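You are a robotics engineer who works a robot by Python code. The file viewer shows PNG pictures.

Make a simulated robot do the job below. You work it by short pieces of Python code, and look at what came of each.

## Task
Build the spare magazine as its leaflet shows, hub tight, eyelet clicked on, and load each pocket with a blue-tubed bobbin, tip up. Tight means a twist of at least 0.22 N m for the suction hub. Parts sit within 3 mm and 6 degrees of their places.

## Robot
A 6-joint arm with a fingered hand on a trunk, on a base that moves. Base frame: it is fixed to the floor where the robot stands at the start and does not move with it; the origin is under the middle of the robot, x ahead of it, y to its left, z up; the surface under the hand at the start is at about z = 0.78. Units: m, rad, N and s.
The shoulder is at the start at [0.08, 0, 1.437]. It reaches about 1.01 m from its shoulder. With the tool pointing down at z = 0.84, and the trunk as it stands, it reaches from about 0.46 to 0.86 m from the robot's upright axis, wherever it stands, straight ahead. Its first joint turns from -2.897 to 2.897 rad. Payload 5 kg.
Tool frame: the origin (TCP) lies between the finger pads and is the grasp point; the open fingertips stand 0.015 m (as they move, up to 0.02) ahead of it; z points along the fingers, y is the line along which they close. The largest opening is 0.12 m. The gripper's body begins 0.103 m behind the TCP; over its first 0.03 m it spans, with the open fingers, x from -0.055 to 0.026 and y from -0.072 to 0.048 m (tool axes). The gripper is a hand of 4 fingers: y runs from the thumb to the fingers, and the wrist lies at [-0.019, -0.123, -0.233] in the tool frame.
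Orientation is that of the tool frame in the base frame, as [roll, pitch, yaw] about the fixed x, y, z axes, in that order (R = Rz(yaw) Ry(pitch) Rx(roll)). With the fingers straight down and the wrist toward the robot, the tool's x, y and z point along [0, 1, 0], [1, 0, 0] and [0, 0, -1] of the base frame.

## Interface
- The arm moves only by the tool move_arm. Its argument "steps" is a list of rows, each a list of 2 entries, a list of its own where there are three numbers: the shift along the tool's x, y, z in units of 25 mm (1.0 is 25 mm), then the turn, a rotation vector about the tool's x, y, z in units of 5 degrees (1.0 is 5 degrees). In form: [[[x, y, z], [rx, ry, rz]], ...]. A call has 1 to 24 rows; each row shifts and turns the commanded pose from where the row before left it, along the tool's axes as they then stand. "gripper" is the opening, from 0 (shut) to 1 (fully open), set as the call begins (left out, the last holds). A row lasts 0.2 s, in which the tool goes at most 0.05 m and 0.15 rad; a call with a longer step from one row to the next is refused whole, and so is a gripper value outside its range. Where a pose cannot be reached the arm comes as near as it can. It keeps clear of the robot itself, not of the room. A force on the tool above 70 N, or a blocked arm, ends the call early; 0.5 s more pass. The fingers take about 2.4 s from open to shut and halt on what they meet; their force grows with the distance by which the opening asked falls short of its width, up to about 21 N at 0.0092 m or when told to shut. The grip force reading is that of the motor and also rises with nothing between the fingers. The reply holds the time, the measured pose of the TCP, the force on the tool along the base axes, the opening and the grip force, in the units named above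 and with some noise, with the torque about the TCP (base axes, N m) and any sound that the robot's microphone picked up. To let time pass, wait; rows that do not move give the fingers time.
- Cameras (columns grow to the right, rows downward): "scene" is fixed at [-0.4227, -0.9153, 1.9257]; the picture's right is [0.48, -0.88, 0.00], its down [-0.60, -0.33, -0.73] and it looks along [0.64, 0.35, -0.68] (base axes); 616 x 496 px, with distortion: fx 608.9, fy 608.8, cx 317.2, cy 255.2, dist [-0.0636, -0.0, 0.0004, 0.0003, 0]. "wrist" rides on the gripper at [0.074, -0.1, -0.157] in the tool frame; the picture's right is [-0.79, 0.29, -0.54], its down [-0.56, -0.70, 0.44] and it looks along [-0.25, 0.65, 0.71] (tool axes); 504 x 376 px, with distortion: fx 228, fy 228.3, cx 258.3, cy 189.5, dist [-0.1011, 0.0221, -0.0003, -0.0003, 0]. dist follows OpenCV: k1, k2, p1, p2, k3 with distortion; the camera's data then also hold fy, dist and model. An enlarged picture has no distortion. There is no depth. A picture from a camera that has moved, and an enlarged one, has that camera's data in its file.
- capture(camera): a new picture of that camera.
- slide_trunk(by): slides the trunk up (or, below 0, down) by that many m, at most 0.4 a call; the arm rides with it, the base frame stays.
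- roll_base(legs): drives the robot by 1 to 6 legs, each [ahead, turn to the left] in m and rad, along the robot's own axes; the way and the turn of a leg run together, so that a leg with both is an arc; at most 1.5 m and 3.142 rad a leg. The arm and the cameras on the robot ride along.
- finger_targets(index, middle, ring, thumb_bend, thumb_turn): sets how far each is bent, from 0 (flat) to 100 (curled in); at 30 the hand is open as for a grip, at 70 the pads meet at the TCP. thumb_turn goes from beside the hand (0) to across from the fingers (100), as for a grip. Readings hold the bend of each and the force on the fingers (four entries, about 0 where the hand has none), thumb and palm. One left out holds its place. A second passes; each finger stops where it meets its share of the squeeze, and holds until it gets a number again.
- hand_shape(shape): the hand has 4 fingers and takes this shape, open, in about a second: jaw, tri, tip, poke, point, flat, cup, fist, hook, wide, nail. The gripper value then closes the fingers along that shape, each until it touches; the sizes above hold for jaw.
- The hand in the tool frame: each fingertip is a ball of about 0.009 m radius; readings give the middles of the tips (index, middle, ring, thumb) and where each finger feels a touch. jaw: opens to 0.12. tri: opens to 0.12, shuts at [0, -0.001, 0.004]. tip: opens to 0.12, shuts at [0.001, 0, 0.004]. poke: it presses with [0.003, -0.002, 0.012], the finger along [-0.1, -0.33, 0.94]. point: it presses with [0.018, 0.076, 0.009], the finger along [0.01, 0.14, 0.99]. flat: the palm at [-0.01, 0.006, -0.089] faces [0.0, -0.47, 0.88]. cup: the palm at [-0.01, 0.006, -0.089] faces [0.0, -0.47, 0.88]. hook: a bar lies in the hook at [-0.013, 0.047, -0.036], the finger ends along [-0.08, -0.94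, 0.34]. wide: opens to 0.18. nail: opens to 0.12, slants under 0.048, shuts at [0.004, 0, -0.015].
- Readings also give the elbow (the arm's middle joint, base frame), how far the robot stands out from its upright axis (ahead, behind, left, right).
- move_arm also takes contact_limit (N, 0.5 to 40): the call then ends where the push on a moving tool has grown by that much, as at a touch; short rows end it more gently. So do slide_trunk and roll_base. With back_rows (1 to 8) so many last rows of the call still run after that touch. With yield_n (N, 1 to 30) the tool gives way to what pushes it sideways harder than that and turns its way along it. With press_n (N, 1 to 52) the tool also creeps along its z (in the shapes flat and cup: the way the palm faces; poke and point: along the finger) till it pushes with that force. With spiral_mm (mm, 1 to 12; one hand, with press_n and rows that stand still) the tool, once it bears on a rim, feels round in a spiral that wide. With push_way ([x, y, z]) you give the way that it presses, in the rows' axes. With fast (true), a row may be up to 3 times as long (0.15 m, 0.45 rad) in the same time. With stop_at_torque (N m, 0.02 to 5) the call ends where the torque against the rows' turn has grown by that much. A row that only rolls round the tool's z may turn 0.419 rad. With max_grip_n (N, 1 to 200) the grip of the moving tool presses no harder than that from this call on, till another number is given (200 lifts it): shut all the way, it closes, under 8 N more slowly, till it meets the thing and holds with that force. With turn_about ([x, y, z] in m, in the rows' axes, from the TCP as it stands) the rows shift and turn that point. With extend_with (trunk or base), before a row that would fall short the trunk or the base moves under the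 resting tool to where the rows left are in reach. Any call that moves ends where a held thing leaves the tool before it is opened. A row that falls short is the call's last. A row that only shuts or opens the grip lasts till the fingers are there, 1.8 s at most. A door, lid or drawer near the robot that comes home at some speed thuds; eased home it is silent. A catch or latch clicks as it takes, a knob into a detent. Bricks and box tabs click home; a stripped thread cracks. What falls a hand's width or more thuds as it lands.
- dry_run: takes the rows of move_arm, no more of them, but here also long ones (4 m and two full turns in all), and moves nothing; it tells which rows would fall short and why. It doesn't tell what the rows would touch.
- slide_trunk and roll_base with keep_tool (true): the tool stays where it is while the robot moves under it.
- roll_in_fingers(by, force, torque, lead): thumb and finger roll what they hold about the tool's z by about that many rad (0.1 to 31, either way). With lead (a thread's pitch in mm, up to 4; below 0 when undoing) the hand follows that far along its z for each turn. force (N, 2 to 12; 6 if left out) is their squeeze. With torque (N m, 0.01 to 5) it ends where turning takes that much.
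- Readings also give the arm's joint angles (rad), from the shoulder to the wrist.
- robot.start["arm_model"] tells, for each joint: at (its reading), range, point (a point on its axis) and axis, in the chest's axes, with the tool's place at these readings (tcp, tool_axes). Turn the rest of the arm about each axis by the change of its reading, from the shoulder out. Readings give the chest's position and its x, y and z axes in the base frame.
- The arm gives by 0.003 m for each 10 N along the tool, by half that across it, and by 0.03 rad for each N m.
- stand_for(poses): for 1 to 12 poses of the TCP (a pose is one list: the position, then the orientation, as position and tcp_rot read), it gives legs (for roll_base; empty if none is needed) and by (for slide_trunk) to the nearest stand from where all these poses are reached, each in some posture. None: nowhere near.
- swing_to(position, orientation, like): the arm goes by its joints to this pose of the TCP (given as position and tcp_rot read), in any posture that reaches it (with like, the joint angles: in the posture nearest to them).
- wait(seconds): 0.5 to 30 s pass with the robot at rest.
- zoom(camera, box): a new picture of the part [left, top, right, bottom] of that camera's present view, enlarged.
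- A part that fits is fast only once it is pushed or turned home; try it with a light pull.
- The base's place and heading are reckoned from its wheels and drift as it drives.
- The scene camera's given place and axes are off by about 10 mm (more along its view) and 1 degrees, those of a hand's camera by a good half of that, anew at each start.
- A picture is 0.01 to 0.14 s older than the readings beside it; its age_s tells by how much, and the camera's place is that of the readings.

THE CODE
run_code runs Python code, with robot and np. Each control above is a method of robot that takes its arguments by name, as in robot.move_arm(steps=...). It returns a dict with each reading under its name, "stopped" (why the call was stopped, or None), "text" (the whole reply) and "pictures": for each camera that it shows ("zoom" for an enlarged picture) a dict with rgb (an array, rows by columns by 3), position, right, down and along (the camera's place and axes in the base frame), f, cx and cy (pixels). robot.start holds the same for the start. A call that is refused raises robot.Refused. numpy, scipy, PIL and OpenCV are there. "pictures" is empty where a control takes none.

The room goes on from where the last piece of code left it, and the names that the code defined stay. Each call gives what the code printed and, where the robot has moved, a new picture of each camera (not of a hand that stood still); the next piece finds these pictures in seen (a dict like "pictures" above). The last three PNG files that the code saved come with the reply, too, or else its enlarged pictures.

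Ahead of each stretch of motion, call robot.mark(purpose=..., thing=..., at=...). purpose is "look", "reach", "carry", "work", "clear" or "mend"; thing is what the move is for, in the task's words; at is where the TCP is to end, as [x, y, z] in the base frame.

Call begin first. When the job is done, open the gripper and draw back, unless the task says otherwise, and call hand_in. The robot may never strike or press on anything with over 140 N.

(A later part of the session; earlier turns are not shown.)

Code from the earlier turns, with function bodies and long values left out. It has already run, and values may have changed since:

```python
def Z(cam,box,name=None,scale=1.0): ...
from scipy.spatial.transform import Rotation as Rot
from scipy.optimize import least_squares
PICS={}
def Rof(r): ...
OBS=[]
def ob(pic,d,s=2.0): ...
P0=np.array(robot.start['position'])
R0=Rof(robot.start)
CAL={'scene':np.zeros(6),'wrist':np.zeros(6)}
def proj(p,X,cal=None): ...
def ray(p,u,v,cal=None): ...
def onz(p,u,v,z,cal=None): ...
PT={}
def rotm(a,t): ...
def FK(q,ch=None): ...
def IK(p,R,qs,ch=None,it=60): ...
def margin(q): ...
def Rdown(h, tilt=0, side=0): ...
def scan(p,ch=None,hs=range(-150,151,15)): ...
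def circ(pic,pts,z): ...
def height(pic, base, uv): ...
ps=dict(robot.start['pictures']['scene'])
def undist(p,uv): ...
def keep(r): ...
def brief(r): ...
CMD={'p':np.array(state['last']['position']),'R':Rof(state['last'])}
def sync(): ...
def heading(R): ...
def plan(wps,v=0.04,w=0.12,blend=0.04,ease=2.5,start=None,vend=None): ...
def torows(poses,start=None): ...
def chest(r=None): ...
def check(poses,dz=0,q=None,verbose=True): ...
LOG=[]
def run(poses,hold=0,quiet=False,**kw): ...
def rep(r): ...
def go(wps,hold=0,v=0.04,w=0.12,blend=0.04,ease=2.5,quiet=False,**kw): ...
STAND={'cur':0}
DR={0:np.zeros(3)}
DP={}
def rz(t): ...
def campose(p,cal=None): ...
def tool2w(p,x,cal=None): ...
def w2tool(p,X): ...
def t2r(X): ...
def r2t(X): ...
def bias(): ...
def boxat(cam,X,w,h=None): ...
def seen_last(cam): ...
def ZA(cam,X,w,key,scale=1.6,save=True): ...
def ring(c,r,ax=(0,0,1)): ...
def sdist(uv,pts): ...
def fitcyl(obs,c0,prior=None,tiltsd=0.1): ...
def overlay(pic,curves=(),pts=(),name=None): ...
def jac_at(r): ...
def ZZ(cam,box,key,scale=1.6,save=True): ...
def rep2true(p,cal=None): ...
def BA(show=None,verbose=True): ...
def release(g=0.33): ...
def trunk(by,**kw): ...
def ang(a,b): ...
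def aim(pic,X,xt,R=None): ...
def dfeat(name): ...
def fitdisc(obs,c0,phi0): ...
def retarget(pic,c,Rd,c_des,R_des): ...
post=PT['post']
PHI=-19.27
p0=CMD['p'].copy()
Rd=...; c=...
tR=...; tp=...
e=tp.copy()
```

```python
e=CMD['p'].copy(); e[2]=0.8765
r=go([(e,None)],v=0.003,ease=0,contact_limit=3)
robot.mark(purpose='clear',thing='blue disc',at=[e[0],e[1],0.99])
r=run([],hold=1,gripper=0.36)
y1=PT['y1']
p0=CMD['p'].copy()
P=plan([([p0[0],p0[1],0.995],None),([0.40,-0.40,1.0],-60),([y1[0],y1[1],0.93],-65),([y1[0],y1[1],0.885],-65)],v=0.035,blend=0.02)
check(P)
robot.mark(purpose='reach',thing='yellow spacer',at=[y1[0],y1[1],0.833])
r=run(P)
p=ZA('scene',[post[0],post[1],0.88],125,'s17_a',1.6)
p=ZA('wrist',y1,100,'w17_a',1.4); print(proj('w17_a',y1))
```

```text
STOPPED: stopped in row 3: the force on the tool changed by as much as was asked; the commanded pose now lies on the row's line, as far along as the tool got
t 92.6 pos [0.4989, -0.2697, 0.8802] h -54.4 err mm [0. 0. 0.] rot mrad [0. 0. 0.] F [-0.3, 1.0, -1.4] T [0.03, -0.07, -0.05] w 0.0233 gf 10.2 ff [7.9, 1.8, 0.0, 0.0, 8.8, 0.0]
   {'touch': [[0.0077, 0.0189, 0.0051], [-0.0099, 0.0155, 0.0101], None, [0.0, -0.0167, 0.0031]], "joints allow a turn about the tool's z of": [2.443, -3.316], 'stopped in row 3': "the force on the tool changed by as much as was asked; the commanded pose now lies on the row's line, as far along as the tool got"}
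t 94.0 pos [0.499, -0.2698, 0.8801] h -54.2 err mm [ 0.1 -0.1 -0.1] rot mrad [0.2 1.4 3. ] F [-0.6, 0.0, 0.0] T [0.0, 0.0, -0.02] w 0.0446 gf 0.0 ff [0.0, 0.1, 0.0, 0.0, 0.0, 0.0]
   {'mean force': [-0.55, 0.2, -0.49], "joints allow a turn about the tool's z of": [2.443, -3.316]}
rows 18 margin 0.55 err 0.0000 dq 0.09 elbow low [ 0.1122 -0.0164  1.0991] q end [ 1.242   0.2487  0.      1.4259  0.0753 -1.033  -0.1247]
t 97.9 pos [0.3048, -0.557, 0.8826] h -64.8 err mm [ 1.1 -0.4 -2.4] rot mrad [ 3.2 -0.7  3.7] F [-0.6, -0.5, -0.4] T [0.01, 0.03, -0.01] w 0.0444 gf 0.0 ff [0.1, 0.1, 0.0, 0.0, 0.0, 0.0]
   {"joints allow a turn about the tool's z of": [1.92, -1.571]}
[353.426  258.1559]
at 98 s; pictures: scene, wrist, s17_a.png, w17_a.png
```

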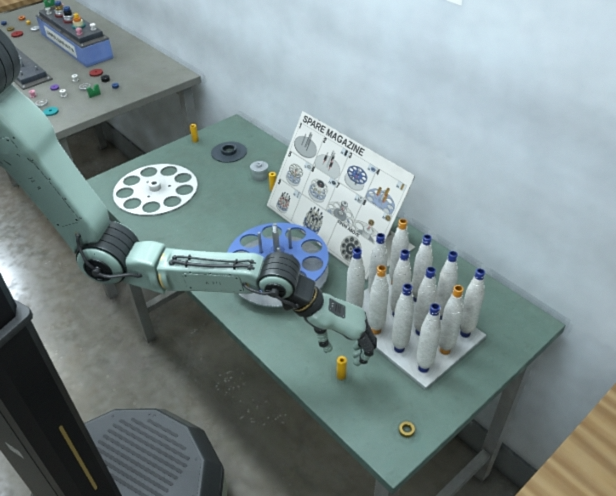

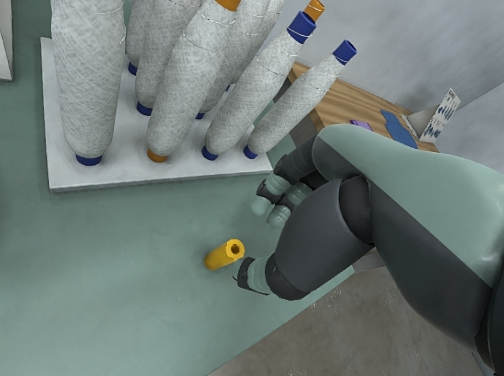

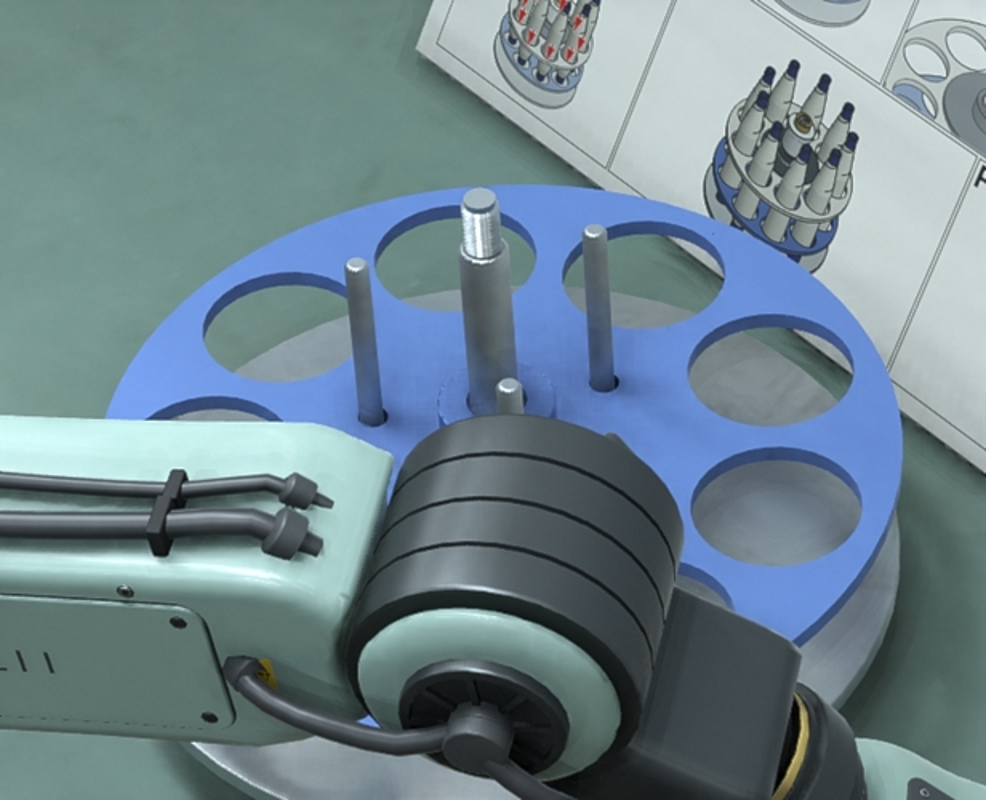

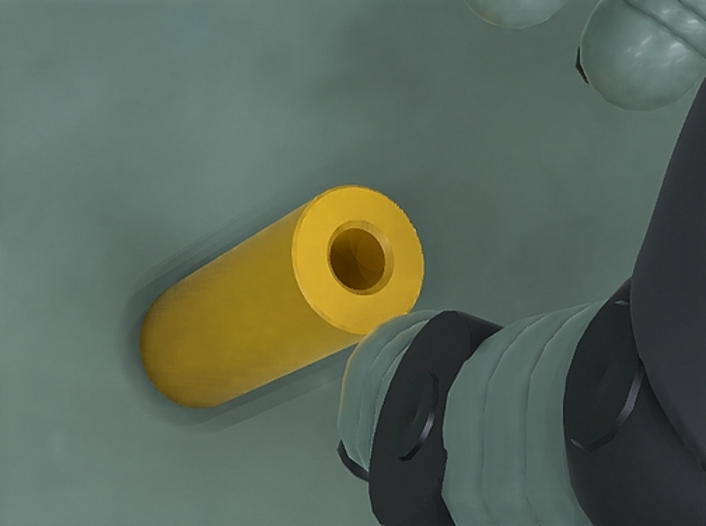

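```python
print(proj('s17_a',post*[1,1,0]+[0,0,0.8585]+rz(np.radians(PHI))@dfeat('p-20')),proj('s17_a',post*[1,1,0]+[0,0,0.8585]+rz(np.radians(PHI))@dfeat('p-60')))
Y=onz('w17_a',361,257,0.8385); print(Y,y1)
def shape(s):
    r=keep(robot.hand_shape(shape=s)); LOG.append({k:v for k,v in r.items() if k!='pictures'}); rep(r); return r
tgt=aim('w17_a',Y,[0,0.001,-0.005],Rdown(-55))
r=shape('tri')
r=go([(tgt+[0,0,0.025],-57),(tgt,-55)],v=0.01,ease=1.5,gripper=0.33)
p=ZZ('wrist',[215,195,305,275],'w18_a',1.6)
print(proj('w18_a',tool2w('w18_a',[0,0.001,-0.005])))
```

```text
[767.5519 374.8745] [772.5316 511.0635]
[ 0.3031 -0.5574  0.8385] [ 0.3037 -0.5566  0.838 ]
t 98.8 pos [0.3049, -0.5568, 0.8831] h -64.8 err mm [ 1.2 -0.2 -1.9] rot mrad [1.4 0.7 3.7] F [0.3, -1.0, -0.3] T [0.02, -0.02, 0.01] w 0.1151 gf 0.1 ff [0.1, 0.1, 0.1, 0.0, 0.1, 0.0]
t 100.7 pos [0.3014, -0.5569, 0.8343] h -54.9 err mm [-0.1 -1.1 -1.1] rot mrad [-1.6  5.   1.1] F [0.0, 0.4, -0.2] T [-0.03, 0.01, -0.02] w 0.0414 gf 5.4 ff [0.1, 0.1, 0.0, 0.1, 0.0, 0.0]
   {"joints allow a turn about the tool's z of": [1.92, -1.047]}
[425.362  260.6008]
at 101 s; pictures: scene, wrist, w18_a.png
```

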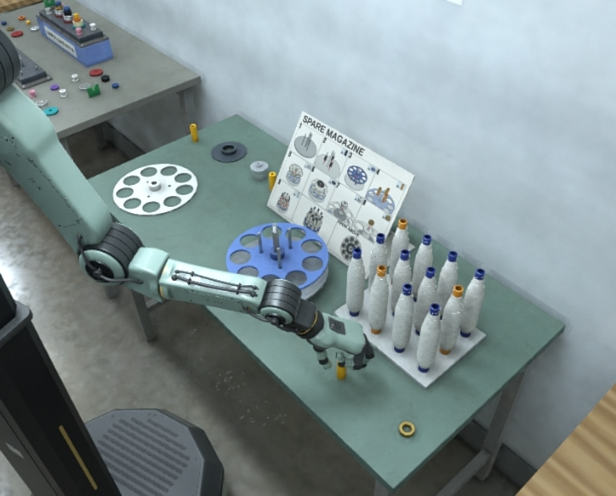

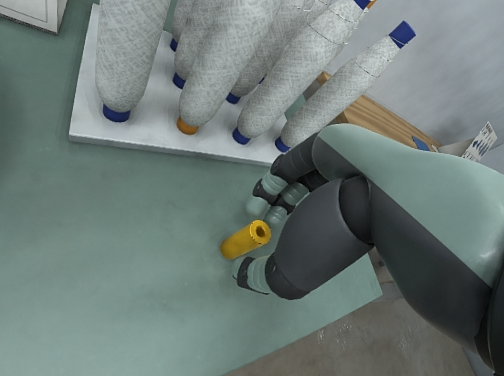

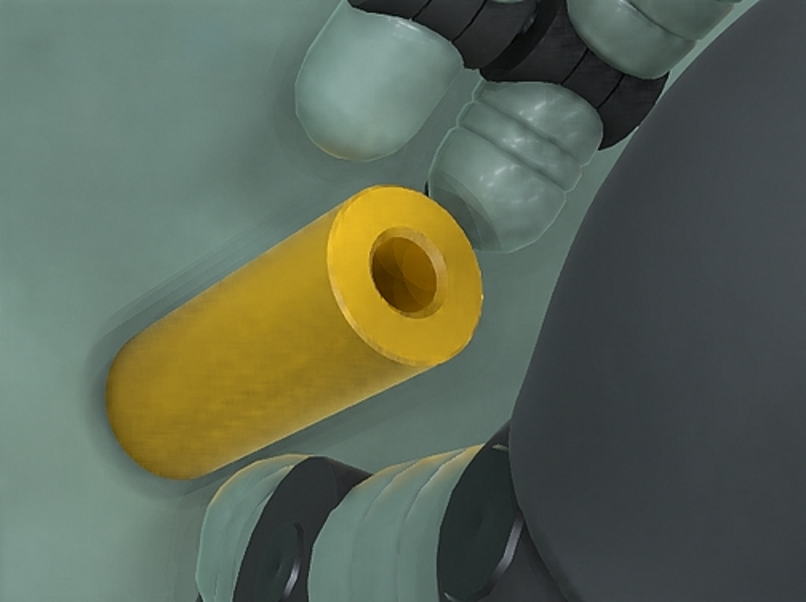

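```python
def pinch(g1=0.15,g2=0.105,n=6):
    r=run([],hold=1,gripper=g1,max_grip_n=n)
    r=run([],hold=2,gripper=g2,max_grip_n=n)
    return r
r=pinch()
assert r['finger forces'][4]>1.5
rA=PT['rA']; R=Rdown(52)
tgt=np.array([rA[0],rA[1],0.9267+0.054+0.009])-R@[0.001,-0.0015,0]
robot.mark(purpose='carry',thing='yellow spacer',at=[tgt[0],tgt[1],0.913])
p0=CMD['p'].copy()
r=go([(p0+[0,0,0.06],-52),([0.37,-0.36,0.985],-5),([0.43,-0.235,0.998],35),(tgt+[-0.022,0.008,0.006],49),(tgt,52)],v=0.035,blend=0.03)
p=ZA('wrist',rA+[0,0,0.03],90,'w19_a',2)
p=ZA('scene',rA+[0,0,0.0],60,'s19_a',1.6)
p=ZZ('wrist',[180,270,290,350],'w19_b',1.4)
for n in ['rC','post','rB']: print(n,proj('w19_b',PT[n]))
```

```text
STOPPED: stopped in row 1: the held thing left the tool; the commanded pose is now the measured one
t 103.0 pos [0.3015, -0.5569, 0.8342] h -54.9 err mm [0. 0. 0.] rot mrad [0. 0. 0.] F [-0.2, 0.4, -1.0] T [0.02, 0.01, 0.0] w 0.0188 gf 0.2 ff [0.1, 0.0, 0.0, 0.0, 0.0, 0.1]
   {'mean force': [0.11, -0.1, 0.11], "joints allow a turn about the tool's z of": [1.92, -1.047], 'stopped in row 1': 'the held thing left the tool; the commanded pose is now the measured one'}
t 104.1 pos [0.3015, -0.5569, 0.8341] h -54.9 err mm [ 0.   0.  -0.1] rot mrad [0. 0. 0.] F [-0.1, 0.4, -0.5] T [-0.03, -0.02, -0.02] w 0.0151 gf 4.6 ff [2.2, 2.8, 0.0, 0.1, 4.5, 0.0]
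   {'mean force': [0.25, 0.08, -0.04], 'touch': [[0.0072, 0.01, 0.004], [-0.0062, 0.0087, 0.004], None, [0.0008, -0.009, 0.0038]], "joints allow a turn about the tool's z of": [1.92, -1.047]}
t 108.6 pos [0.4945, -0.2243, 0.9903] h 52.0 err mm [0.4 1.4 0.6] rot mrad [ 1.1  0.4 -0.4] F [0.7, 0.1, 0.9] T [-0.04, 0.04, 0.01] w 0.0139 gf 3.2 ff [1.1, 2.0, 0.0, 0.0, 2.8, 0.1]
   {'touch': [[0.0078, 0.0103, 0.0059], [-0.0062, 0.009, 0.0042], None, [-0.0003, -0.0099, 0.0042]], "joints allow a turn about the tool's z of": [2.793, -0.175]}
rC [254.9292 408.9061]
post [520.1201 118.725 ]
rB [602.3739 168.0988]
at 109 s; pictures: scene, wrist, w19_a.png, s19_a.png, w19_b.png
```

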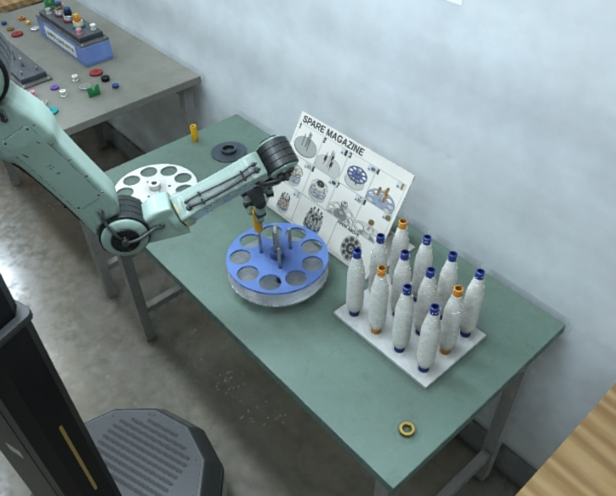

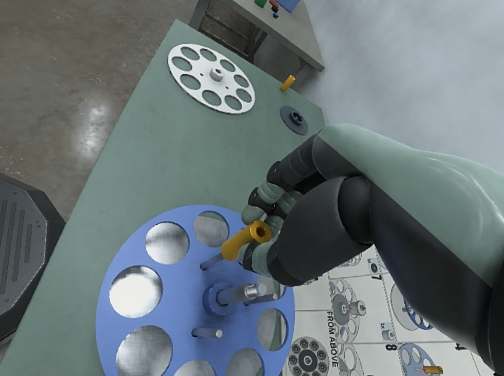

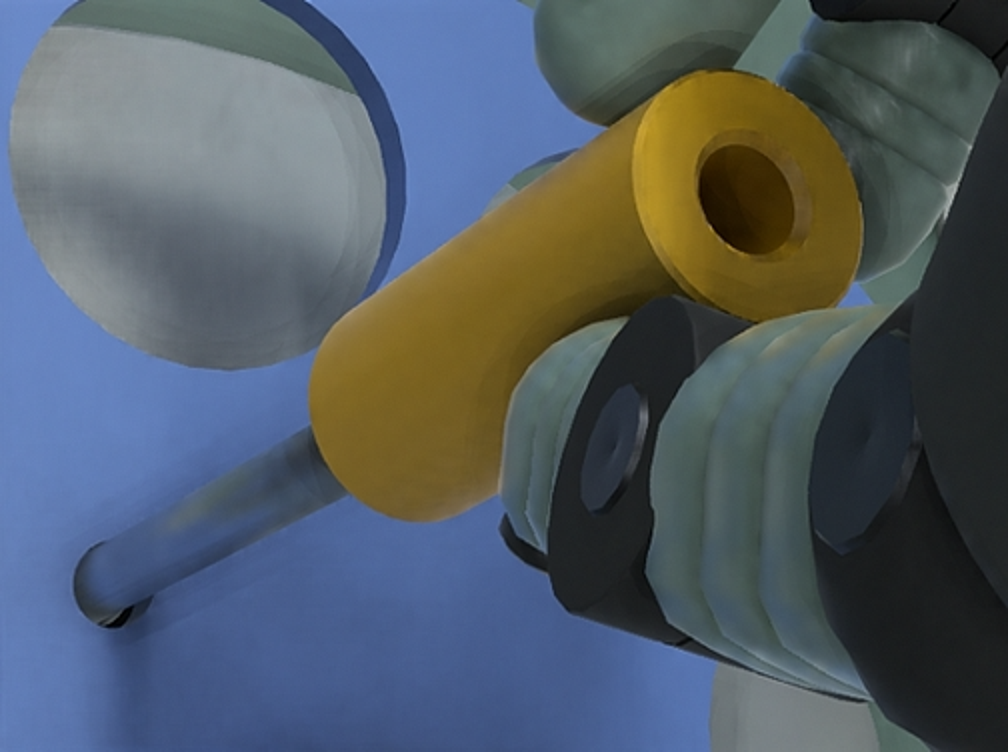

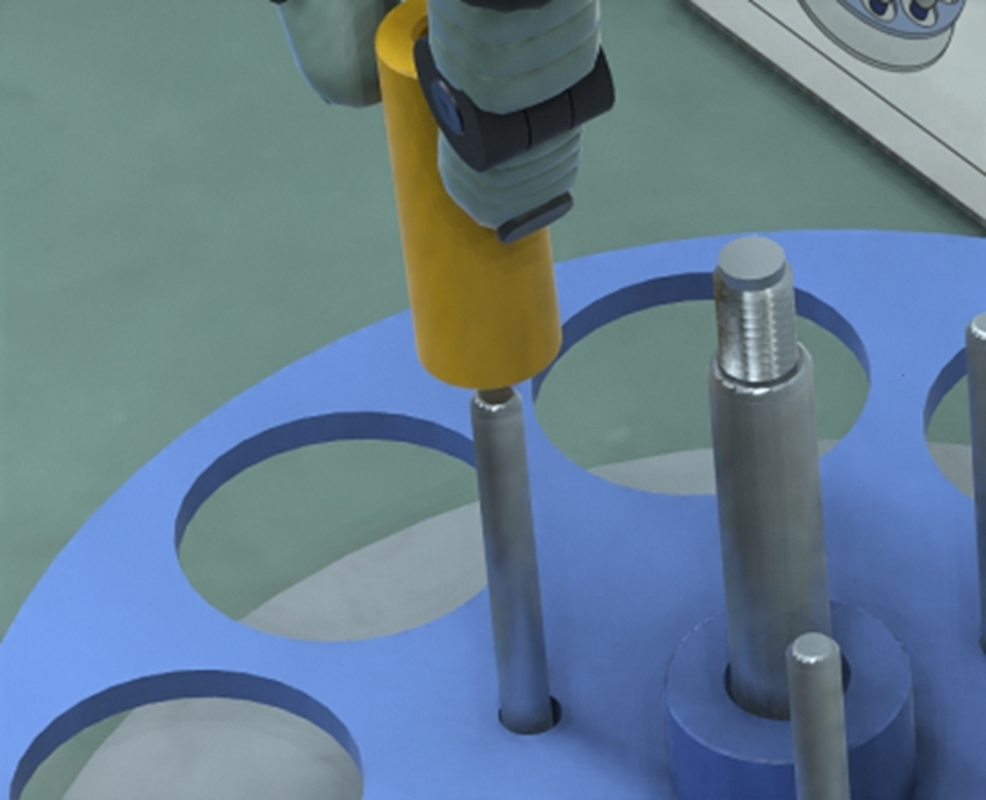

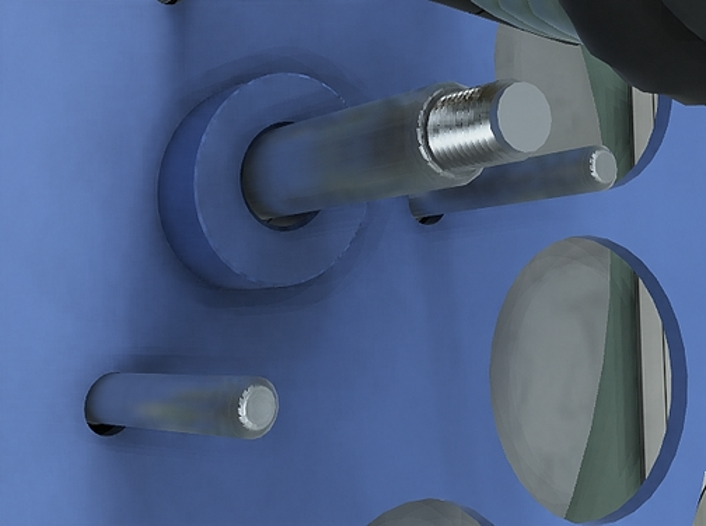

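```python
def fixstop(pic,d,s=2.5,add=True):
    st=PICS[pic]['stop']
    if add: ob(pic,d,s)
    oo=[o for o in OBS if PICS[o[0]]['stop']==st and PICS[o[0]]['cam']=='wrist' and o[1] in PT]
    def res(x):
        cal=dict(CAL); cal['DP']={st:x}
        return np.concatenate([(proj(o[0],PT[o[1]],cal)-o[2:4])/o[4] for o in oo]+[x/[.0007,.0007,.0007,.002,.002,.002]])
    r=least_squares(res,np.zeros(6),x_scale=0.001); DP[st]=r.x; print('stop fix',np.round(r.x*1e3,1),'res',np.round(r.fun[:-6],1))
fixstop('w19_b',dict(rC=(259,407),post=(524,117),rB=(604,166)))
c,ax=fitcyl([('s19_a',0.0575,0.011,[(418,352),(490,389),(562,338),(440,379),(542,372)]),('s19_a',0.0005,0.011,[(376,42),(395,10)]),
 ('w19_a',0.0005,0.011,[(718,69),(863,235),(820,115),(632,170),(660,92),(665,268),(830,308)]),('w19_a',0,0,[(754,195)]),('w19_a',0.0575,0.011,[(309,400),(335,325),(340,482),(410,521),(375,510)])],tool2w('w19_a',[0,0.001,-0.005]))
eb=c-ax*0.058-rA; et=c-rA
print('in tool',w2tool('w19_a',c),w2tool('w19_a',c-ax*0.058),'bottom - rod',eb,'top-rod',et)
```

```text
stop fix [-0.5 -0.1 -0.2 -0.   0.  -0.4] res [-0.3 -0.  -0.3 -0.   0.3  0.2]
top [ 0.4949 -0.2229  0.9937] tilt deg [1.4796 2.5982] rms px 1.7
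in tool [ 0.0005  0.0019 -0.0034] [ 0.0001 -0.001   0.0545] bottom - rod [0.001  0.0008 0.0091] top-rod [0.0025 0.0034 0.0671]
at 109 s; pictures: none, as the robot has not moved
```

```python
def upright(ax):
    v=np.cross(ax,[0,0,1.]); return Rot.from_rotvec(v/np.linalg.norm(v)*np.arcsin(np.linalg.norm(v))).as_matrix()
def slide_on(pic,c,ax,L,rod,zseat,**kw):
    b=c-ax*L
    tp,tR=retarget(pic,b,np.eye(3),rod+[0,0,0.004],upright(ax))
    e=tp.copy(); e[2]-=rod[2]+0.004-zseat
    return go([(tp,tR),(e,tR)],v=0.008,w=0.03,blend=0.002,ease=1,contact_limit=3,**kw)
r=slide_on('w19_a',c,ax,0.058,rA,0.8605)
p=ZA('scene',rA-[0,0,0.03],70,'s20_a',1.3)
```

```text
STOPPED: stopped in row 12: the force on the tool changed by as much as was asked; the commanded pose now lies on the row's line, as far along as the tool got
t 112.7 pos [0.4934, -0.2282, 0.9148] h 52.1 err mm [0. 0. 0.] rot mrad [0. 0. 0.] F [-0.3, -0.1, 0.8] T [-0.02, 0.03, -0.02] w 0.0139 gf 4.4 ff [2.3, 2.8, 0.1, 0.0, 3.9, 0.0]
   {'touch': [[0.008, 0.0095, 0.0041], [-0.006, 0.0095, 0.0037], None, [0.0001, -0.0095, 0.004]], "joints allow a turn about the tool's z of": [3.142, -0.524], 'stopped in row 12': "the force on the tool changed by as much as was asked; the commanded pose now lies on the row's line, as far along as the tool got"}
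at 113 s; pictures: scene, wrist, s20_a.png
```

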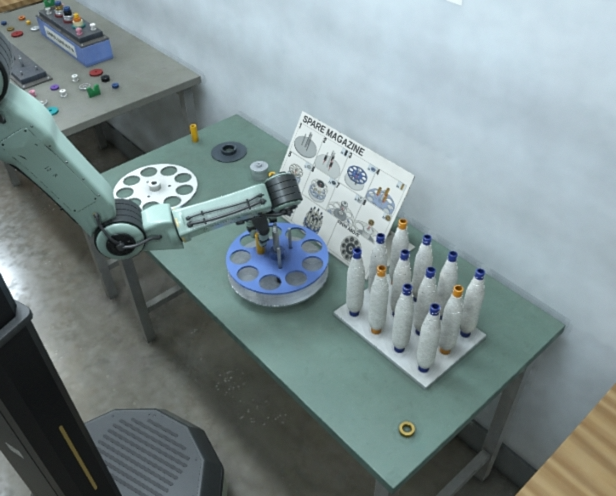

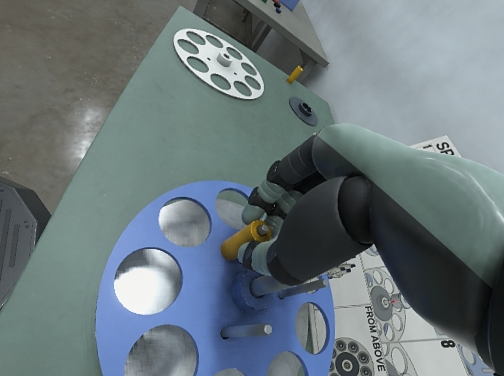

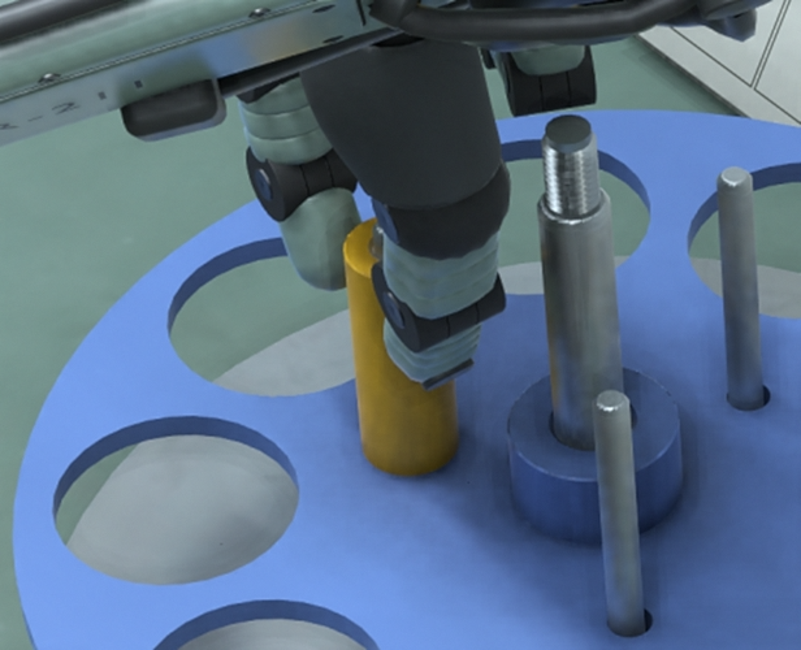

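```python
pw=dict(robot.start['pictures']['wrist']); pw.update(cam='wrist',scale=1,stand=0,stop=0.0,tcp=P0,R=R0,J=jac_at(robot.start)); PICS['w0']=pw
def tri2(a,b):
    A=np.zeros((3,3)); bb=np.zeros(3)
    for pic,uv in (a,b):
        o,d=ray(pic,*uv); d=d/np.linalg.norm(d); M=np.eye(3)-np.outer(d,d); A+=M; bb+=M@o
    return np.linalg.solve(A,bb)
TL=tri2(('s0',undist(ps,[(303.5,111)])[0]),('w0',undist(pw,[(239.5,51)])[0]))
BL=tri2(('s_hand',(455,876)),('w0',undist(pw,[(151,147)])[0]))
TV=np.array([0.326,0.945,0]); TV/=np.linalg.norm(TV); NV=np.array([TV[1],-TV[0],0])
def nt(X): X=np.asarray(X,float); return np.round([X[:2]@NV[:2],X[:2]@TV[:2]]+list(X[2:]),3)
o,d=ray('s0',*undist(ps,[(414.5,175)])[0]); TR=o+d*(TL[2]-o[2])/d[2]
print('TL',TL,nt(TL),'BL',BL,nt(BL),'TR',TR,nt(TR),'L9',nt(PT['L9']))
for n in ['y2','y3','hub','cov','wc','post','b00','b03','b20','b23']: print(n,nt(PT[n]))
uv=undist(ps,[(152,341),(111,299),(565,326),(391,489),(237,114),(84,182)])
print([nt(onz('s0',u,v,z)) for (u,v),z in zip(uv,[0,0,.78,.78,.78,.78])])
p=ZZ('scene',[40,170,300,496],'s_floor',1.6)
```

```text
TL [ 0.889  -0.1293  1.0392] [0.883 0.168 1.039] BL [ 0.7376 -0.0824  0.7854] [0.724 0.163 0.785] TR [ 0.751  -0.5234  1.0392] [ 0.881 -0.25   1.039] L9 [0.772 0.155 0.866]
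y2 [0.793 0.216 0.838]
y3 [0.771 0.616 0.838]
hub [0.804 0.298 0.829]
cov [0.814 0.479 0.796]
wc [0.524 0.469 0.804]
post [ 0.561 -0.091  0.965]
b00 [ 0.615 -0.319  1.001]
b03 [ 0.615 -0.543  1.001]
b20 [ 0.765 -0.32   1.001]
b23 [ 0.764 -0.544  1.001]
[array([ 0.412,  0.598, -0.   ]), array([ 0.399,  0.919, -0.   ]), array([ 0.972, -0.694,  0.78 ]), array([ 0.354, -0.688,  0.78 ]), array([0.981, 0.659, 0.78 ]), array([0.374, 0.66 , 0.78 ])]
at 113 s; pictures: s_floor.png
```

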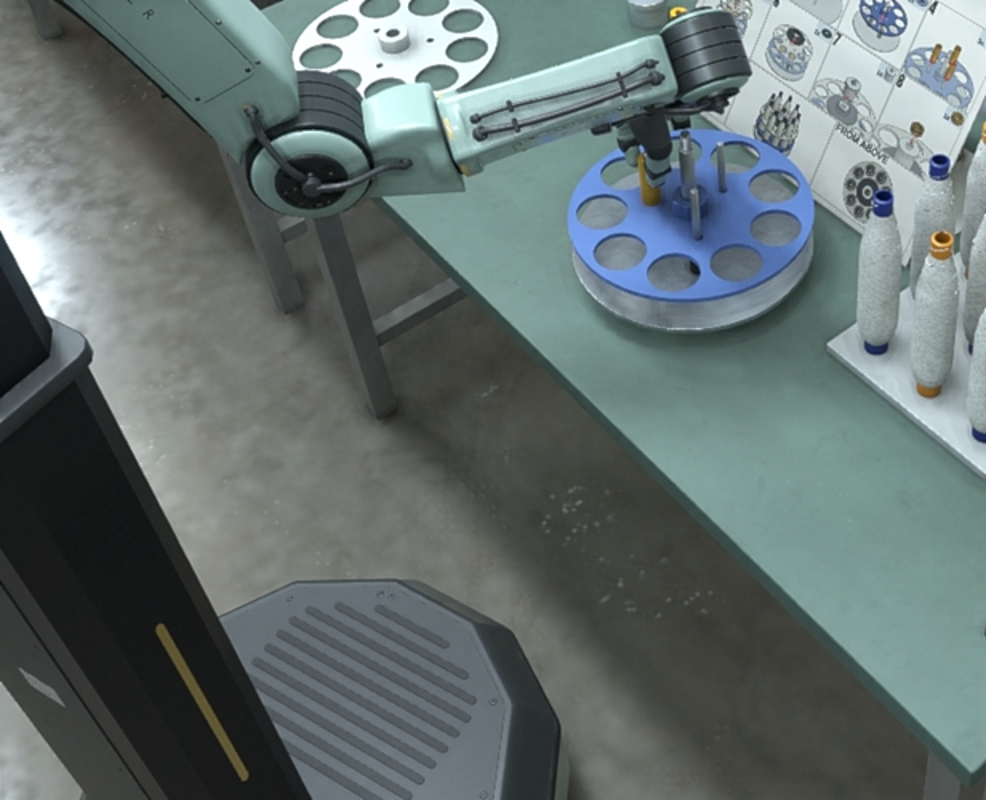

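```python
def seg(a,b,ra,rb,n=4): return [np.r_[np.array(a)*(1-s)+np.array(b)*s,ra*(1-s)+rb*s] for s in np.linspace(0,1,n)]
def handS(w=40,sh='tri'):
    y=w/2+9; S=[]
    S+=seg((0,-y,3),(0,-y-13,-19),9.5,12,3)+seg((0,-y-13,-19),(0,-38-y*0.55,-55),12,15)+seg((0,-38-y*0.55,-55),(2,-48,-100),15,22)
    for x0,x1 in ((11,17),(-12,-14)) if sh=='tri' else ((8,16),(-14,-16),(-36,-45)):
        S+=seg((x0,y,4.5),(x0,y+19,-9),9.5,11,3)+seg((x0,y+19,-9),((x0+x1)/2,38+y*0.55,-43),11,12)+seg(((x0+x1)/2,38+y*0.55,-43),(x1,38,-92),12,13)
    if sh=='tri': S+=seg((-45,35,-88),(-42,35,-42),14,12)+seg((-42,35,-42),(-34,-3,-47),12,11)+seg((-34,-3,-47),(-33,-8,-70),11,9,3)
    for x in (-36,-14,7): S+=seg((x,28,-105),(-19+(x+14)*0.6,-45,-145),21,30,5)
    S+=seg((-19,-65,-160),(-19,-123,-233),42,58,4)
    S+=seg((30,-90,-175),(78,-108,-167),18,26,3)
    return np.array(S)/1000
def d_seg(P,a,b):
    a=np.array(a,float); b=np.array(b,float); t=np.clip((P-a)@(b-a)/((b-a)@(b-a)),0,1); return np.linalg.norm(P-a-t[:,None]*(b-a),axis=1)
LA=BL.copy(); LU=TL-BL; LV=-TV*0.42
def d_leaf(P):
    u=np.clip((P-LA)@LU/(LU@LU),0,1); v=np.clip((P-LA)@LV/(LV@LV),0,1); return np.linalg.norm(P-LA-u[:,None]*LU-v[:,None]*LV,axis=1)-0.003
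def clear(p,R,obst,w=40,sh='tri'):
    S=handS(w,sh); P=p+S[:,:3]@R.T; out={}
    for n,o in obst.items():
        d=(d_leaf(P) if o is None else d_seg(P,o[0],o[1])-o[2])-S[:,3]; out[n]=round(float(d.min())*1e3)
    return out
def col(X,z0,r): return (np.r_[X[:2],z0],np.r_[X[:2],X[2]-r*0.5],r)
OB={'leaf':None,'hub':col(PT['hub']-[0,0,0.005],0.78,0.028)}
y2=PT['y2']
for h in range(-90,91,15):
    print(h,[clear(np.r_[y2[:2],0.834],Rdown(h,0,s),OB) for s in (0,-10,10)])
```

```text
-90 [{'leaf': -11, 'hub': 23}, {'leaf': -5, 'hub': 22}, {'leaf': -12, 'hub': 24}]
-75 [{'leaf': -12, 'hub': 30}, {'leaf': -11, 'hub': 29}, {'leaf': -12, 'hub': 29}]
-60 [{'leaf': -13, 'hub': 36}, {'leaf': -11, 'hub': 37}, {'leaf': -14, 'hub': 36}]
-45 [{'leaf': -12, 'hub': 44}, {'leaf': -7, 'hub': 44}, {'leaf': -12, 'hub': 43}]
-30 [{'leaf': -13, 'hub': 43}, {'leaf': 0, 'hub': 44}, {'leaf': -19, 'hub': 43}]
-15 [{'leaf': -7, 'hub': 36}, {'leaf': 11, 'hub': 36}, {'leaf': -16, 'hub': 36}]
0 [{'leaf': -3, 'hub': 28}, {'leaf': 14, 'hub': 28}, {'leaf': -24, 'hub': 28}]
15 [{'leaf': 1, 'hub': 21}, {'leaf': 17, 'hub': 19}, {'leaf': -19, 'hub': 22}]
30 [{'leaf': -1, 'hub': 13}, {'leaf': 8, 'hub': 10}, {'leaf': -21, 'hub': 15}]
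45 [{'leaf': -6, 'hub': 8}, {'leaf': -2, 'hub': 6}, {'leaf': -28, 'hub': 10}]
60 [{'leaf': -14, 'hub': 9}, {'leaf': -11, 'hub': 8}, {'leaf': -29, 'hub': 10}]
75 [{'leaf': -18, 'hub': 8}, {'leaf': -16, 'hub': 9}, {'leaf': -38, 'hub': 6}]
90 [{'leaf': -26, 'hub': 10}, {'leaf': -18, 'hub': 12}, {'leaf': -50, 'hub': 7}]
at 113 s; pictures: none, as the robot has not moved
```

```python
def solve(p,R,base,zc):
    """base=(x,y,heading rad); returns q,err"""
    A=rz(base[2]); c=np.array([base[0],base[1],zc]); pl=A.T@(np.asarray(p)-c); Rl=A.T@R
    az=np.arctan2(pl[1],pl[0]-0.08); hh=heading(Rl); dh=(hh-np.degrees(az)+180)%360-180
    q,e=IK(pl,Rdown(np.degrees(az)),np.array([-az,0.5,0,1.5,0,-1.5,0]),np.zeros(3),it=25)
    for s in np.linspace(0,1,int(abs(dh)/30)+2)[1:-1]: q,e=IK(pl,Rdown(np.degrees(az)+s*dh),q,np.zeros(3),it=15)
    return IK(pl,Rl,q,np.zeros(3),it=30)
def mg(p,R,base,zc):
    q,e=solve(p,R,base,zc)
    if e>1e-3: return -round(e*10+0.01,2)
    return round(min(margin(q),q[3]-0.3),2)
POS={'y2':([.82,-.054,.832],Rdown(10,0,-12)),'y3':([.9294,.3312,.833],Rdown(10)),'wh':([.648,.273,.802],Rdown(-30)),'cov':([.925,.187,.798],Rdown(0)),'hub':([.857,.019,.812],Rdown(0)),
 'rC':([.4677,-.298,1.0],Rdown(-45,0,-12)),'rB':([.5425,-.284,1.0],Rdown(-66)),'m0':([.5007,-.2695,1.02],Rdown(0)),'m-90':([.5007,-.2695,1.02],Rdown(-90))}
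for al,d in [(30,0.15),(30,0.2),(45,0.15),(45,0.2),(45,0.25),(55,0.25),(15,0.15)]:
    b=(d*np.cos(np.radians(al)),d*np.sin(np.radians(al)),np.radians(al))
    for zc in (1.38,1.44,1.50):
        print(al,d,nt(b[:2]),zc,{k:float(mg(p,R,b,zc)) for k,(p,R) in POS.items()})
```

```text
30 0.15 [0.098 0.113] 1.38 {'y2': 0.83, 'y3': 0.57, 'wh': 0.48, 'cov': 0.66, 'hub': 0.9, 'rC': 0.21, 'rB': 0.2, 'm0': -0.03, 'm-90': 0.02}
30 0.15 [0.098 0.113] 1.44 {'y2': 1.0, 'y3': 0.27, 'wh': 0.63, 'cov': 0.38, 'hub': 0.82, 'rC': 0.4, 'rB': 0.37, 'm0': 0.1, 'm-90': 0.18}
30 0.15 [0.098 0.113] 1.5 {'y2': 0.79, 'y3': -0.23, 'wh': 0.78, 'cov': -0.19, 'hub': 0.56, 'rC': 0.5, 'rB': 0.54, 'm0': 0.24, 'm-90': 0.34}
30 0.2 [0.131 0.151] 1.38 {'y2': 0.78, 'y3': 0.86, 'wh': 0.47, 'cov': 0.91, 'hub': 0.84, 'rC': 0.21, 'rB': 0.2, 'm0': -0.07, 'm-90': 0.04}
30 0.2 [0.131 0.151] 1.44 {'y2': 0.95, 'y3': 0.67, 'wh': 0.62, 'cov': 0.7, 'hub': 0.98, 'rC': 0.4, 'rB': 0.38, 'm0': 0.06, 'm-90': 0.21}
30 0.2 [0.131 0.151] 1.5 {'y2': 0.94, 'y3': 0.37, 'wh': 0.77, 'cov': 0.38, 'hub': 0.76, 'rC': 0.5, 'rB': 0.56, 'm0': 0.19, 'm-90': 0.38}
45 0.15 [0.066 0.135] 1.38 {'y2': 0.91, 'y3': 0.36, 'wh': 0.56, 'cov': 0.4, 'hub': 0.77, 'rC': 0.28, 'rB': 0.28, 'm0': 0.05, 'm-90': 0.1}
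45 0.15 [0.066 0.135] 1.44 {'y2': 0.76, 'y3': -0.11, 'wh': 0.71, 'cov': -0.1, 'hub': 0.54, 'rC': 0.45, 'rB': 0.43, 'm0': 0.17, 'm-90': 0.24}
45 0.15 [0.066 0.135] 1.5 {'y2': 0.5, 'y3': -0.41, 'wh': 0.87, 'cov': -0.44, 'hub': 0.07, 'rC': 0.62, 'rB': 0.59, 'm0': 0.3, 'm-90': 0.39}
45 0.2 [0.088 0.18 ] 1.38 {'y2': 0.86, 'y3': 0.68, 'wh': 0.57, 'cov': 0.66, 'hub': 0.89, 'rC': 0.3, 'rB': 0.3, 'm0': 0.04, 'm-90': 0.13}
45 0.2 [0.088 0.18 ] 1.44 {'y2': 0.86, 'y3': 0.44, 'wh': 0.73, 'cov': 0.38, 'hub': 0.69, 'rC': 0.46, 'rB': 0.45, 'm0': 0.15, 'm-90': 0.28}
45 0.2 [0.088 0.18 ] 1.5 {'y2': 0.62, 'y3': -0.1, 'wh': 0.88, 'cov': -0.18, 'hub': 0.38, 'rC': 0.63, 'rB': 0.61, 'm0': 0.28, 'm-90': 0.43}
45 0.25 [0.109 0.225] 1.38 {'y2': 0.81, 'y3': 0.9, 'wh': 0.54, 'cov': 0.85, 'hub': 0.86, 'rC': 0.32, 'rB': 0.32, 'm0': 0.03, 'm-90': 0.17}
45 0.25 [0.109 0.225] 1.44 {'y2': 0.92, 'y3': 0.71, 'wh': 0.7, 'cov': 0.62, 'hub': 0.79, 'rC': 0.48, 'rB': 0.47, 'm0': 0.14, 'm-90': 0.32}
45 0.25 [0.109 0.225] 1.5 {'y2': 0.7, 'y3': 0.43, 'wh': 0.89, 'cov': 0.25, 'hub': 0.52, 'rC': 0.64, 'rB': 0.63, 'm0': 0.26, 'm-90': 0.47}
55 0.25 [0.069 0.24 ] 1.38 {'y2': 0.82, 'y3': 0.67, 'wh': 0.62, 'cov': 0.55, 'hub': 0.69, 'rC': 0.39, 'rB': 0.4, 'm0': 0.13, 'm-90': 0.24}
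55 0.25 [0.069 0.24 ] 1.44 {'y2': 0.62, 'y3': 0.42, 'wh': 0.79, 'cov': 0.18, 'hub': 0.43, 'rC': 0.54, 'rB': 0.55, 'm0': 0.24, 'm-90': 0.38}
55 0.25 [0.069 0.24 ] 1.5 {'y2': 0.28, 'y3': -0.14, 'wh': 0.97, 'cov': -0.32, 'hub': -0.15, 'rC': 0.7, 'rB': 0.7, 'm0': 0.36, 'm-90': 0.52}
15 0.15 [0.124 0.084] 1.38 {'y2': 0.8, 'y3': 0.6, 'wh': 0.41, 'cov': 0.75, 'hub': 0.86, 'rC': 0.14, 'rB': 0.13, 'm0': -0.09, 'm-90': -0.05}
15 0.15 [0.124 0.084] 1.44 {'y2': 0.97, 'y3': 0.32, 'wh': 0.55, 'cov': 0.51, 'hub': 0.96, 'rC': 0.24, 'rB': 0.32, 'm0': 0.05, 'm-90': 0.12}
15 0.15 [0.124 0.084] 1.5 {'y2': 0.96, 'y3': -0.2, 'wh': 0.7, 'cov': -0.04, 'hub': 0.74, 'rC': 0.35, 'rB': 0.45, 'm0': 0.2, 'm-90': 0.29}
at 113 s; pictures: none, as the robot has not moved
```

```python
b=(0.206,0.164,np.radians(45)); print({k:float(mg(p,R,b,1.506)) for k,(p,R) in POS.items()})
robot.mark(purpose='clear',thing='yellow spacer',at=[0.52,-0.19,1.02])
r=release()
p0=CMD['p'].copy()
r=go([([p0[0],p0[1],0.985],48),([0.52,-0.19,1.02],-25)],v=0.03,blend=0.02)
y3=PT['y3']
robot.mark(purpose='reach',thing='yellow spacer',at=[y3[0],y3[1],0.833])
r=keep(robot.roll_base(legs=[[0.08,np.radians(45)],[0.19,0]])); LOG.append({k:v for k,v in r.items() if k!='pictures'}); sync()
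print(r['text'])
```

```text
{'y2': 0.83, 'y3': 0.6, 'wh': 0.86, 'cov': 0.48, 'hub': 0.68, 'rC': 0.63, 'rB': 0.63, 'm0': 0.23, 'm-90': 0.48}
t 117.9 pos [0.518, -0.1929, 1.0211] h -25.1 err mm [-2.  -2.9  1.1] rot mrad [ 8.8 -4.8 -1.5] F [0.0, -0.5, 0.5] T [0.04, 0.0, -0.01] w 0.0387 gf 0.0 ff [0.0, 0.0, 0.1, 0.0, 0.1, 0.1]
   {"joints allow a turn about the tool's z of": [1.222, -1.396]}
time_s: 122.3
position: [0.7045, 0.4024, 1.0196]
tcp_rot: [3.141, -0.009, 1.932]
contact_force: [0.4, 0.0, 0.5]
wrist_torque: [-0.01, 0.0, 0.0]
gripper_width: 0.0387
grasp_force: 0.1
shape: tri
bend: [57.0, 57.0, 95.0, 58.0, 100.0]
finger forces: [0.0, 0.1, 0.0, 0.0, 0.1, 0.0]
fingertips: [[0.0116, 0.0291, 0.0049], [-0.0112, 0.0277, 0.005], [-0.0325, -0.0077, -0.0656], [0.0001, -0.0303, 0.0041]]
joint angles: [0.463, 0.026, 0.0, 2.121, 0.024, -1.501, -0.019]
elbow: [0.3057, 0.2378, 1.1005]
trunk travel left (down, up): [-0.785, 0.055]
robot x, y, heading: [0.2045, 0.1643, 0.794]
stands out: [0.587, 0.296, 0.338, 0.338]
chest position: [0.2065, 0.1661, 1.5065]
chest axes: [[0.6997, 0.7145, -0.0014], [-0.7145, 0.6997, 0.0001], [0.001, 0.0009, 1.0]]
at 122 s; pictures: scene, wrist
```

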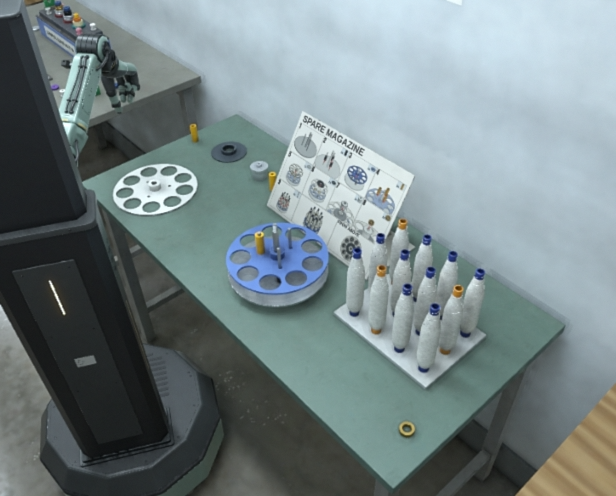

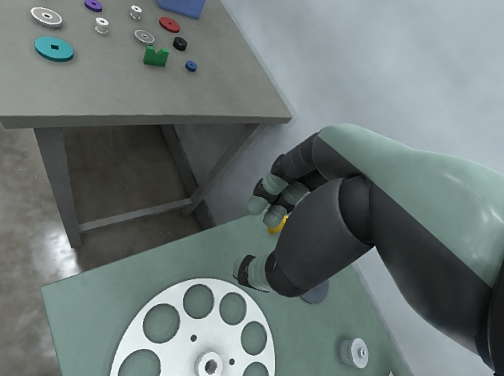

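```python
STAND['cur']=1; DR[1]=np.zeros(3)
p=ZZ('wrist',[170,315,250,376],'w21_a',1.5)
p=ZZ('wrist',[320,322,390,376],'w21_b',1.2)
for n in ['wc','wh1','wh3']: print(n,proj('w21_a',PT[n]))
print(proj('w21_b',PT['hub']))
p=ZZ('scene',[110,155,200,225],'s21_a',1.5)
for n in ['wc','wh1','wh2','wh3']: print(n,proj('s21_a',PT[n]))
```

```text
wc [424.0731 468.4975]
wh1 [594.749  424.3069]
wh3 [289.0305 214.4659]
[380.7413 275.2107]
wc [455.0878 302.865 ]
wh1 [612.5119 333.683 ]
wh2 [400.1157 439.4691]
wh3 [390.1132 293.7008]
at 122 s; pictures: w21_a.png, w21_b.png, s21_a.png
```

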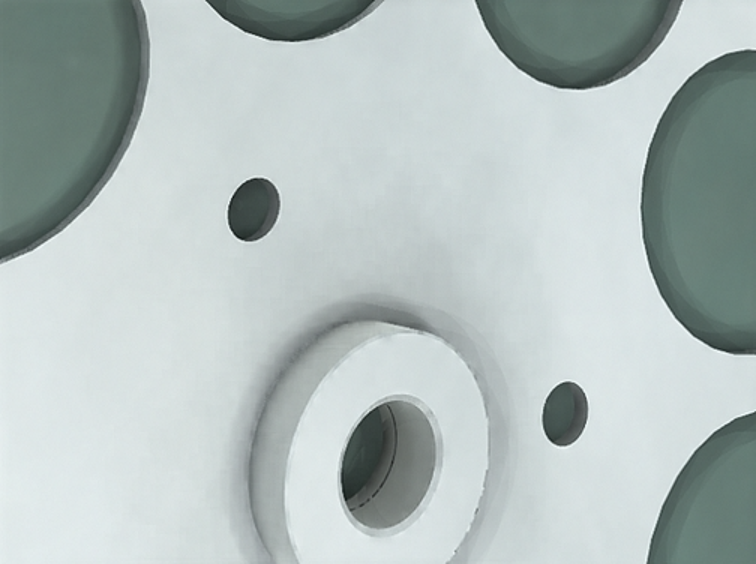

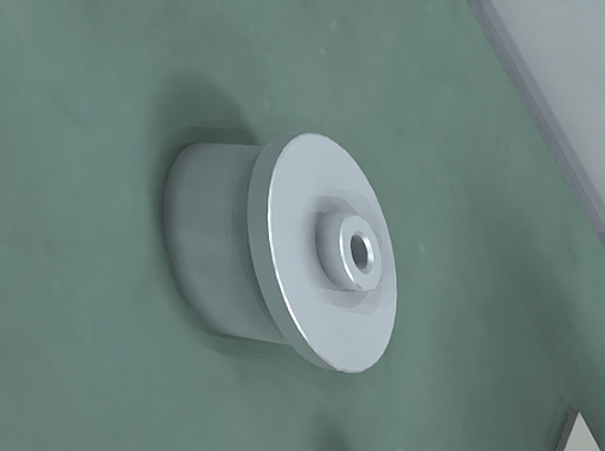

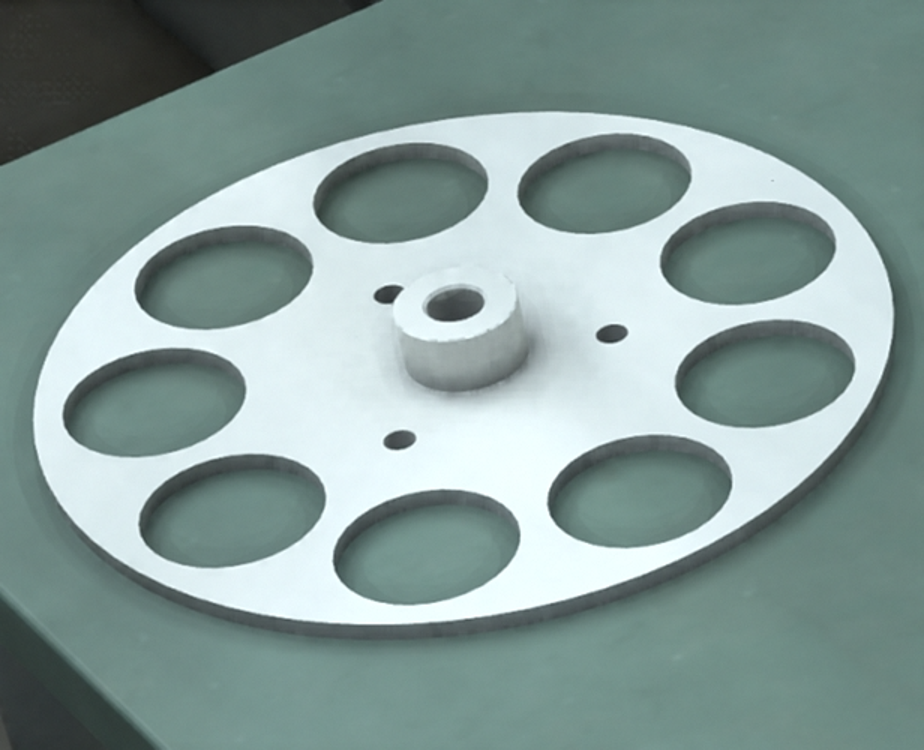

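```python
ob('w21_a',dict(wc=(391,465),wh1=(565,414),wh3=(254,209))); ob('w21_b',dict(hub=(361,253)),2.5)
BA(['wc','hub','y3','y2','cov','post'])
y3=PT['y3']; T=t2r(y3); print(T)
r=go([([0.86,0.345,0.95],10),([T[0],T[1],0.91],5),([T[0],T[1],0.875],5)],v=0.035,blend=0.03)
p=ZA('wrist',y3,100,'w22_a',1.4); print(proj('w22_a',y3))
```

```text
cost 27.2 n 368
{'scene': array([-0.0071,  0.0019, -0.0025, -0.0066, -0.0061,  0.007 ]), 'wrist': array([ 0.0005,  0.0007, -0.0038, -0.0023,  0.0057,  0.0003]), 'dq': array([-0.    ,  0.0002,  0.0007, -0.001 ,  0.0002,  0.0002])}
DR {0: array([0., 0., 0.]), 1: array([-0.0033, -0.004 , -0.0123])} [0.0023 0.0017 0.0041]
wc [0.6483 0.2727 0.8042] [0.0014 0.0012 0.001 ]
hub [0.8576 0.0192 0.829 ] [0.0017 0.0011 0.0012]
y3 [0.9296 0.3311 0.838 ] [0.002  0.0018 0.0011]
y2 [ 0.82   -0.0541  0.838 ] [0.0015 0.001  0.0011]
cov [0.9257 0.1873 0.7954] [0.0044 0.0034 0.0035]
post [ 0.5005 -0.2694  0.965 ] [0.0008 0.0006 0.001 ]
res s_hand [ 0.     -0.0693  0.0016] [ 0.6731 -1.6282]
res w1_a [0.0112 0.0342 0.005 ] [-1.7261  0.4007]
[0.9254 0.3403 0.838 ]
t 124.9 pos [0.9255, 0.3417, 0.877] h 5.1 err mm [0.1 1.4 2. ] rot mrad [0.8 2.7 0.9] F [0.2, 0.6, 0.1] T [0.02, 0.0, -0.01] w 0.0387 gf 0.0 ff [0.0, 0.0, 0.0, 0.0, 0.0, 0.0]
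   {"joints allow a turn about the tool's z of": [1.222, -1.047]}
[348.825  261.1919]
at 125 s; pictures: scene, wrist, w22_a.png
```

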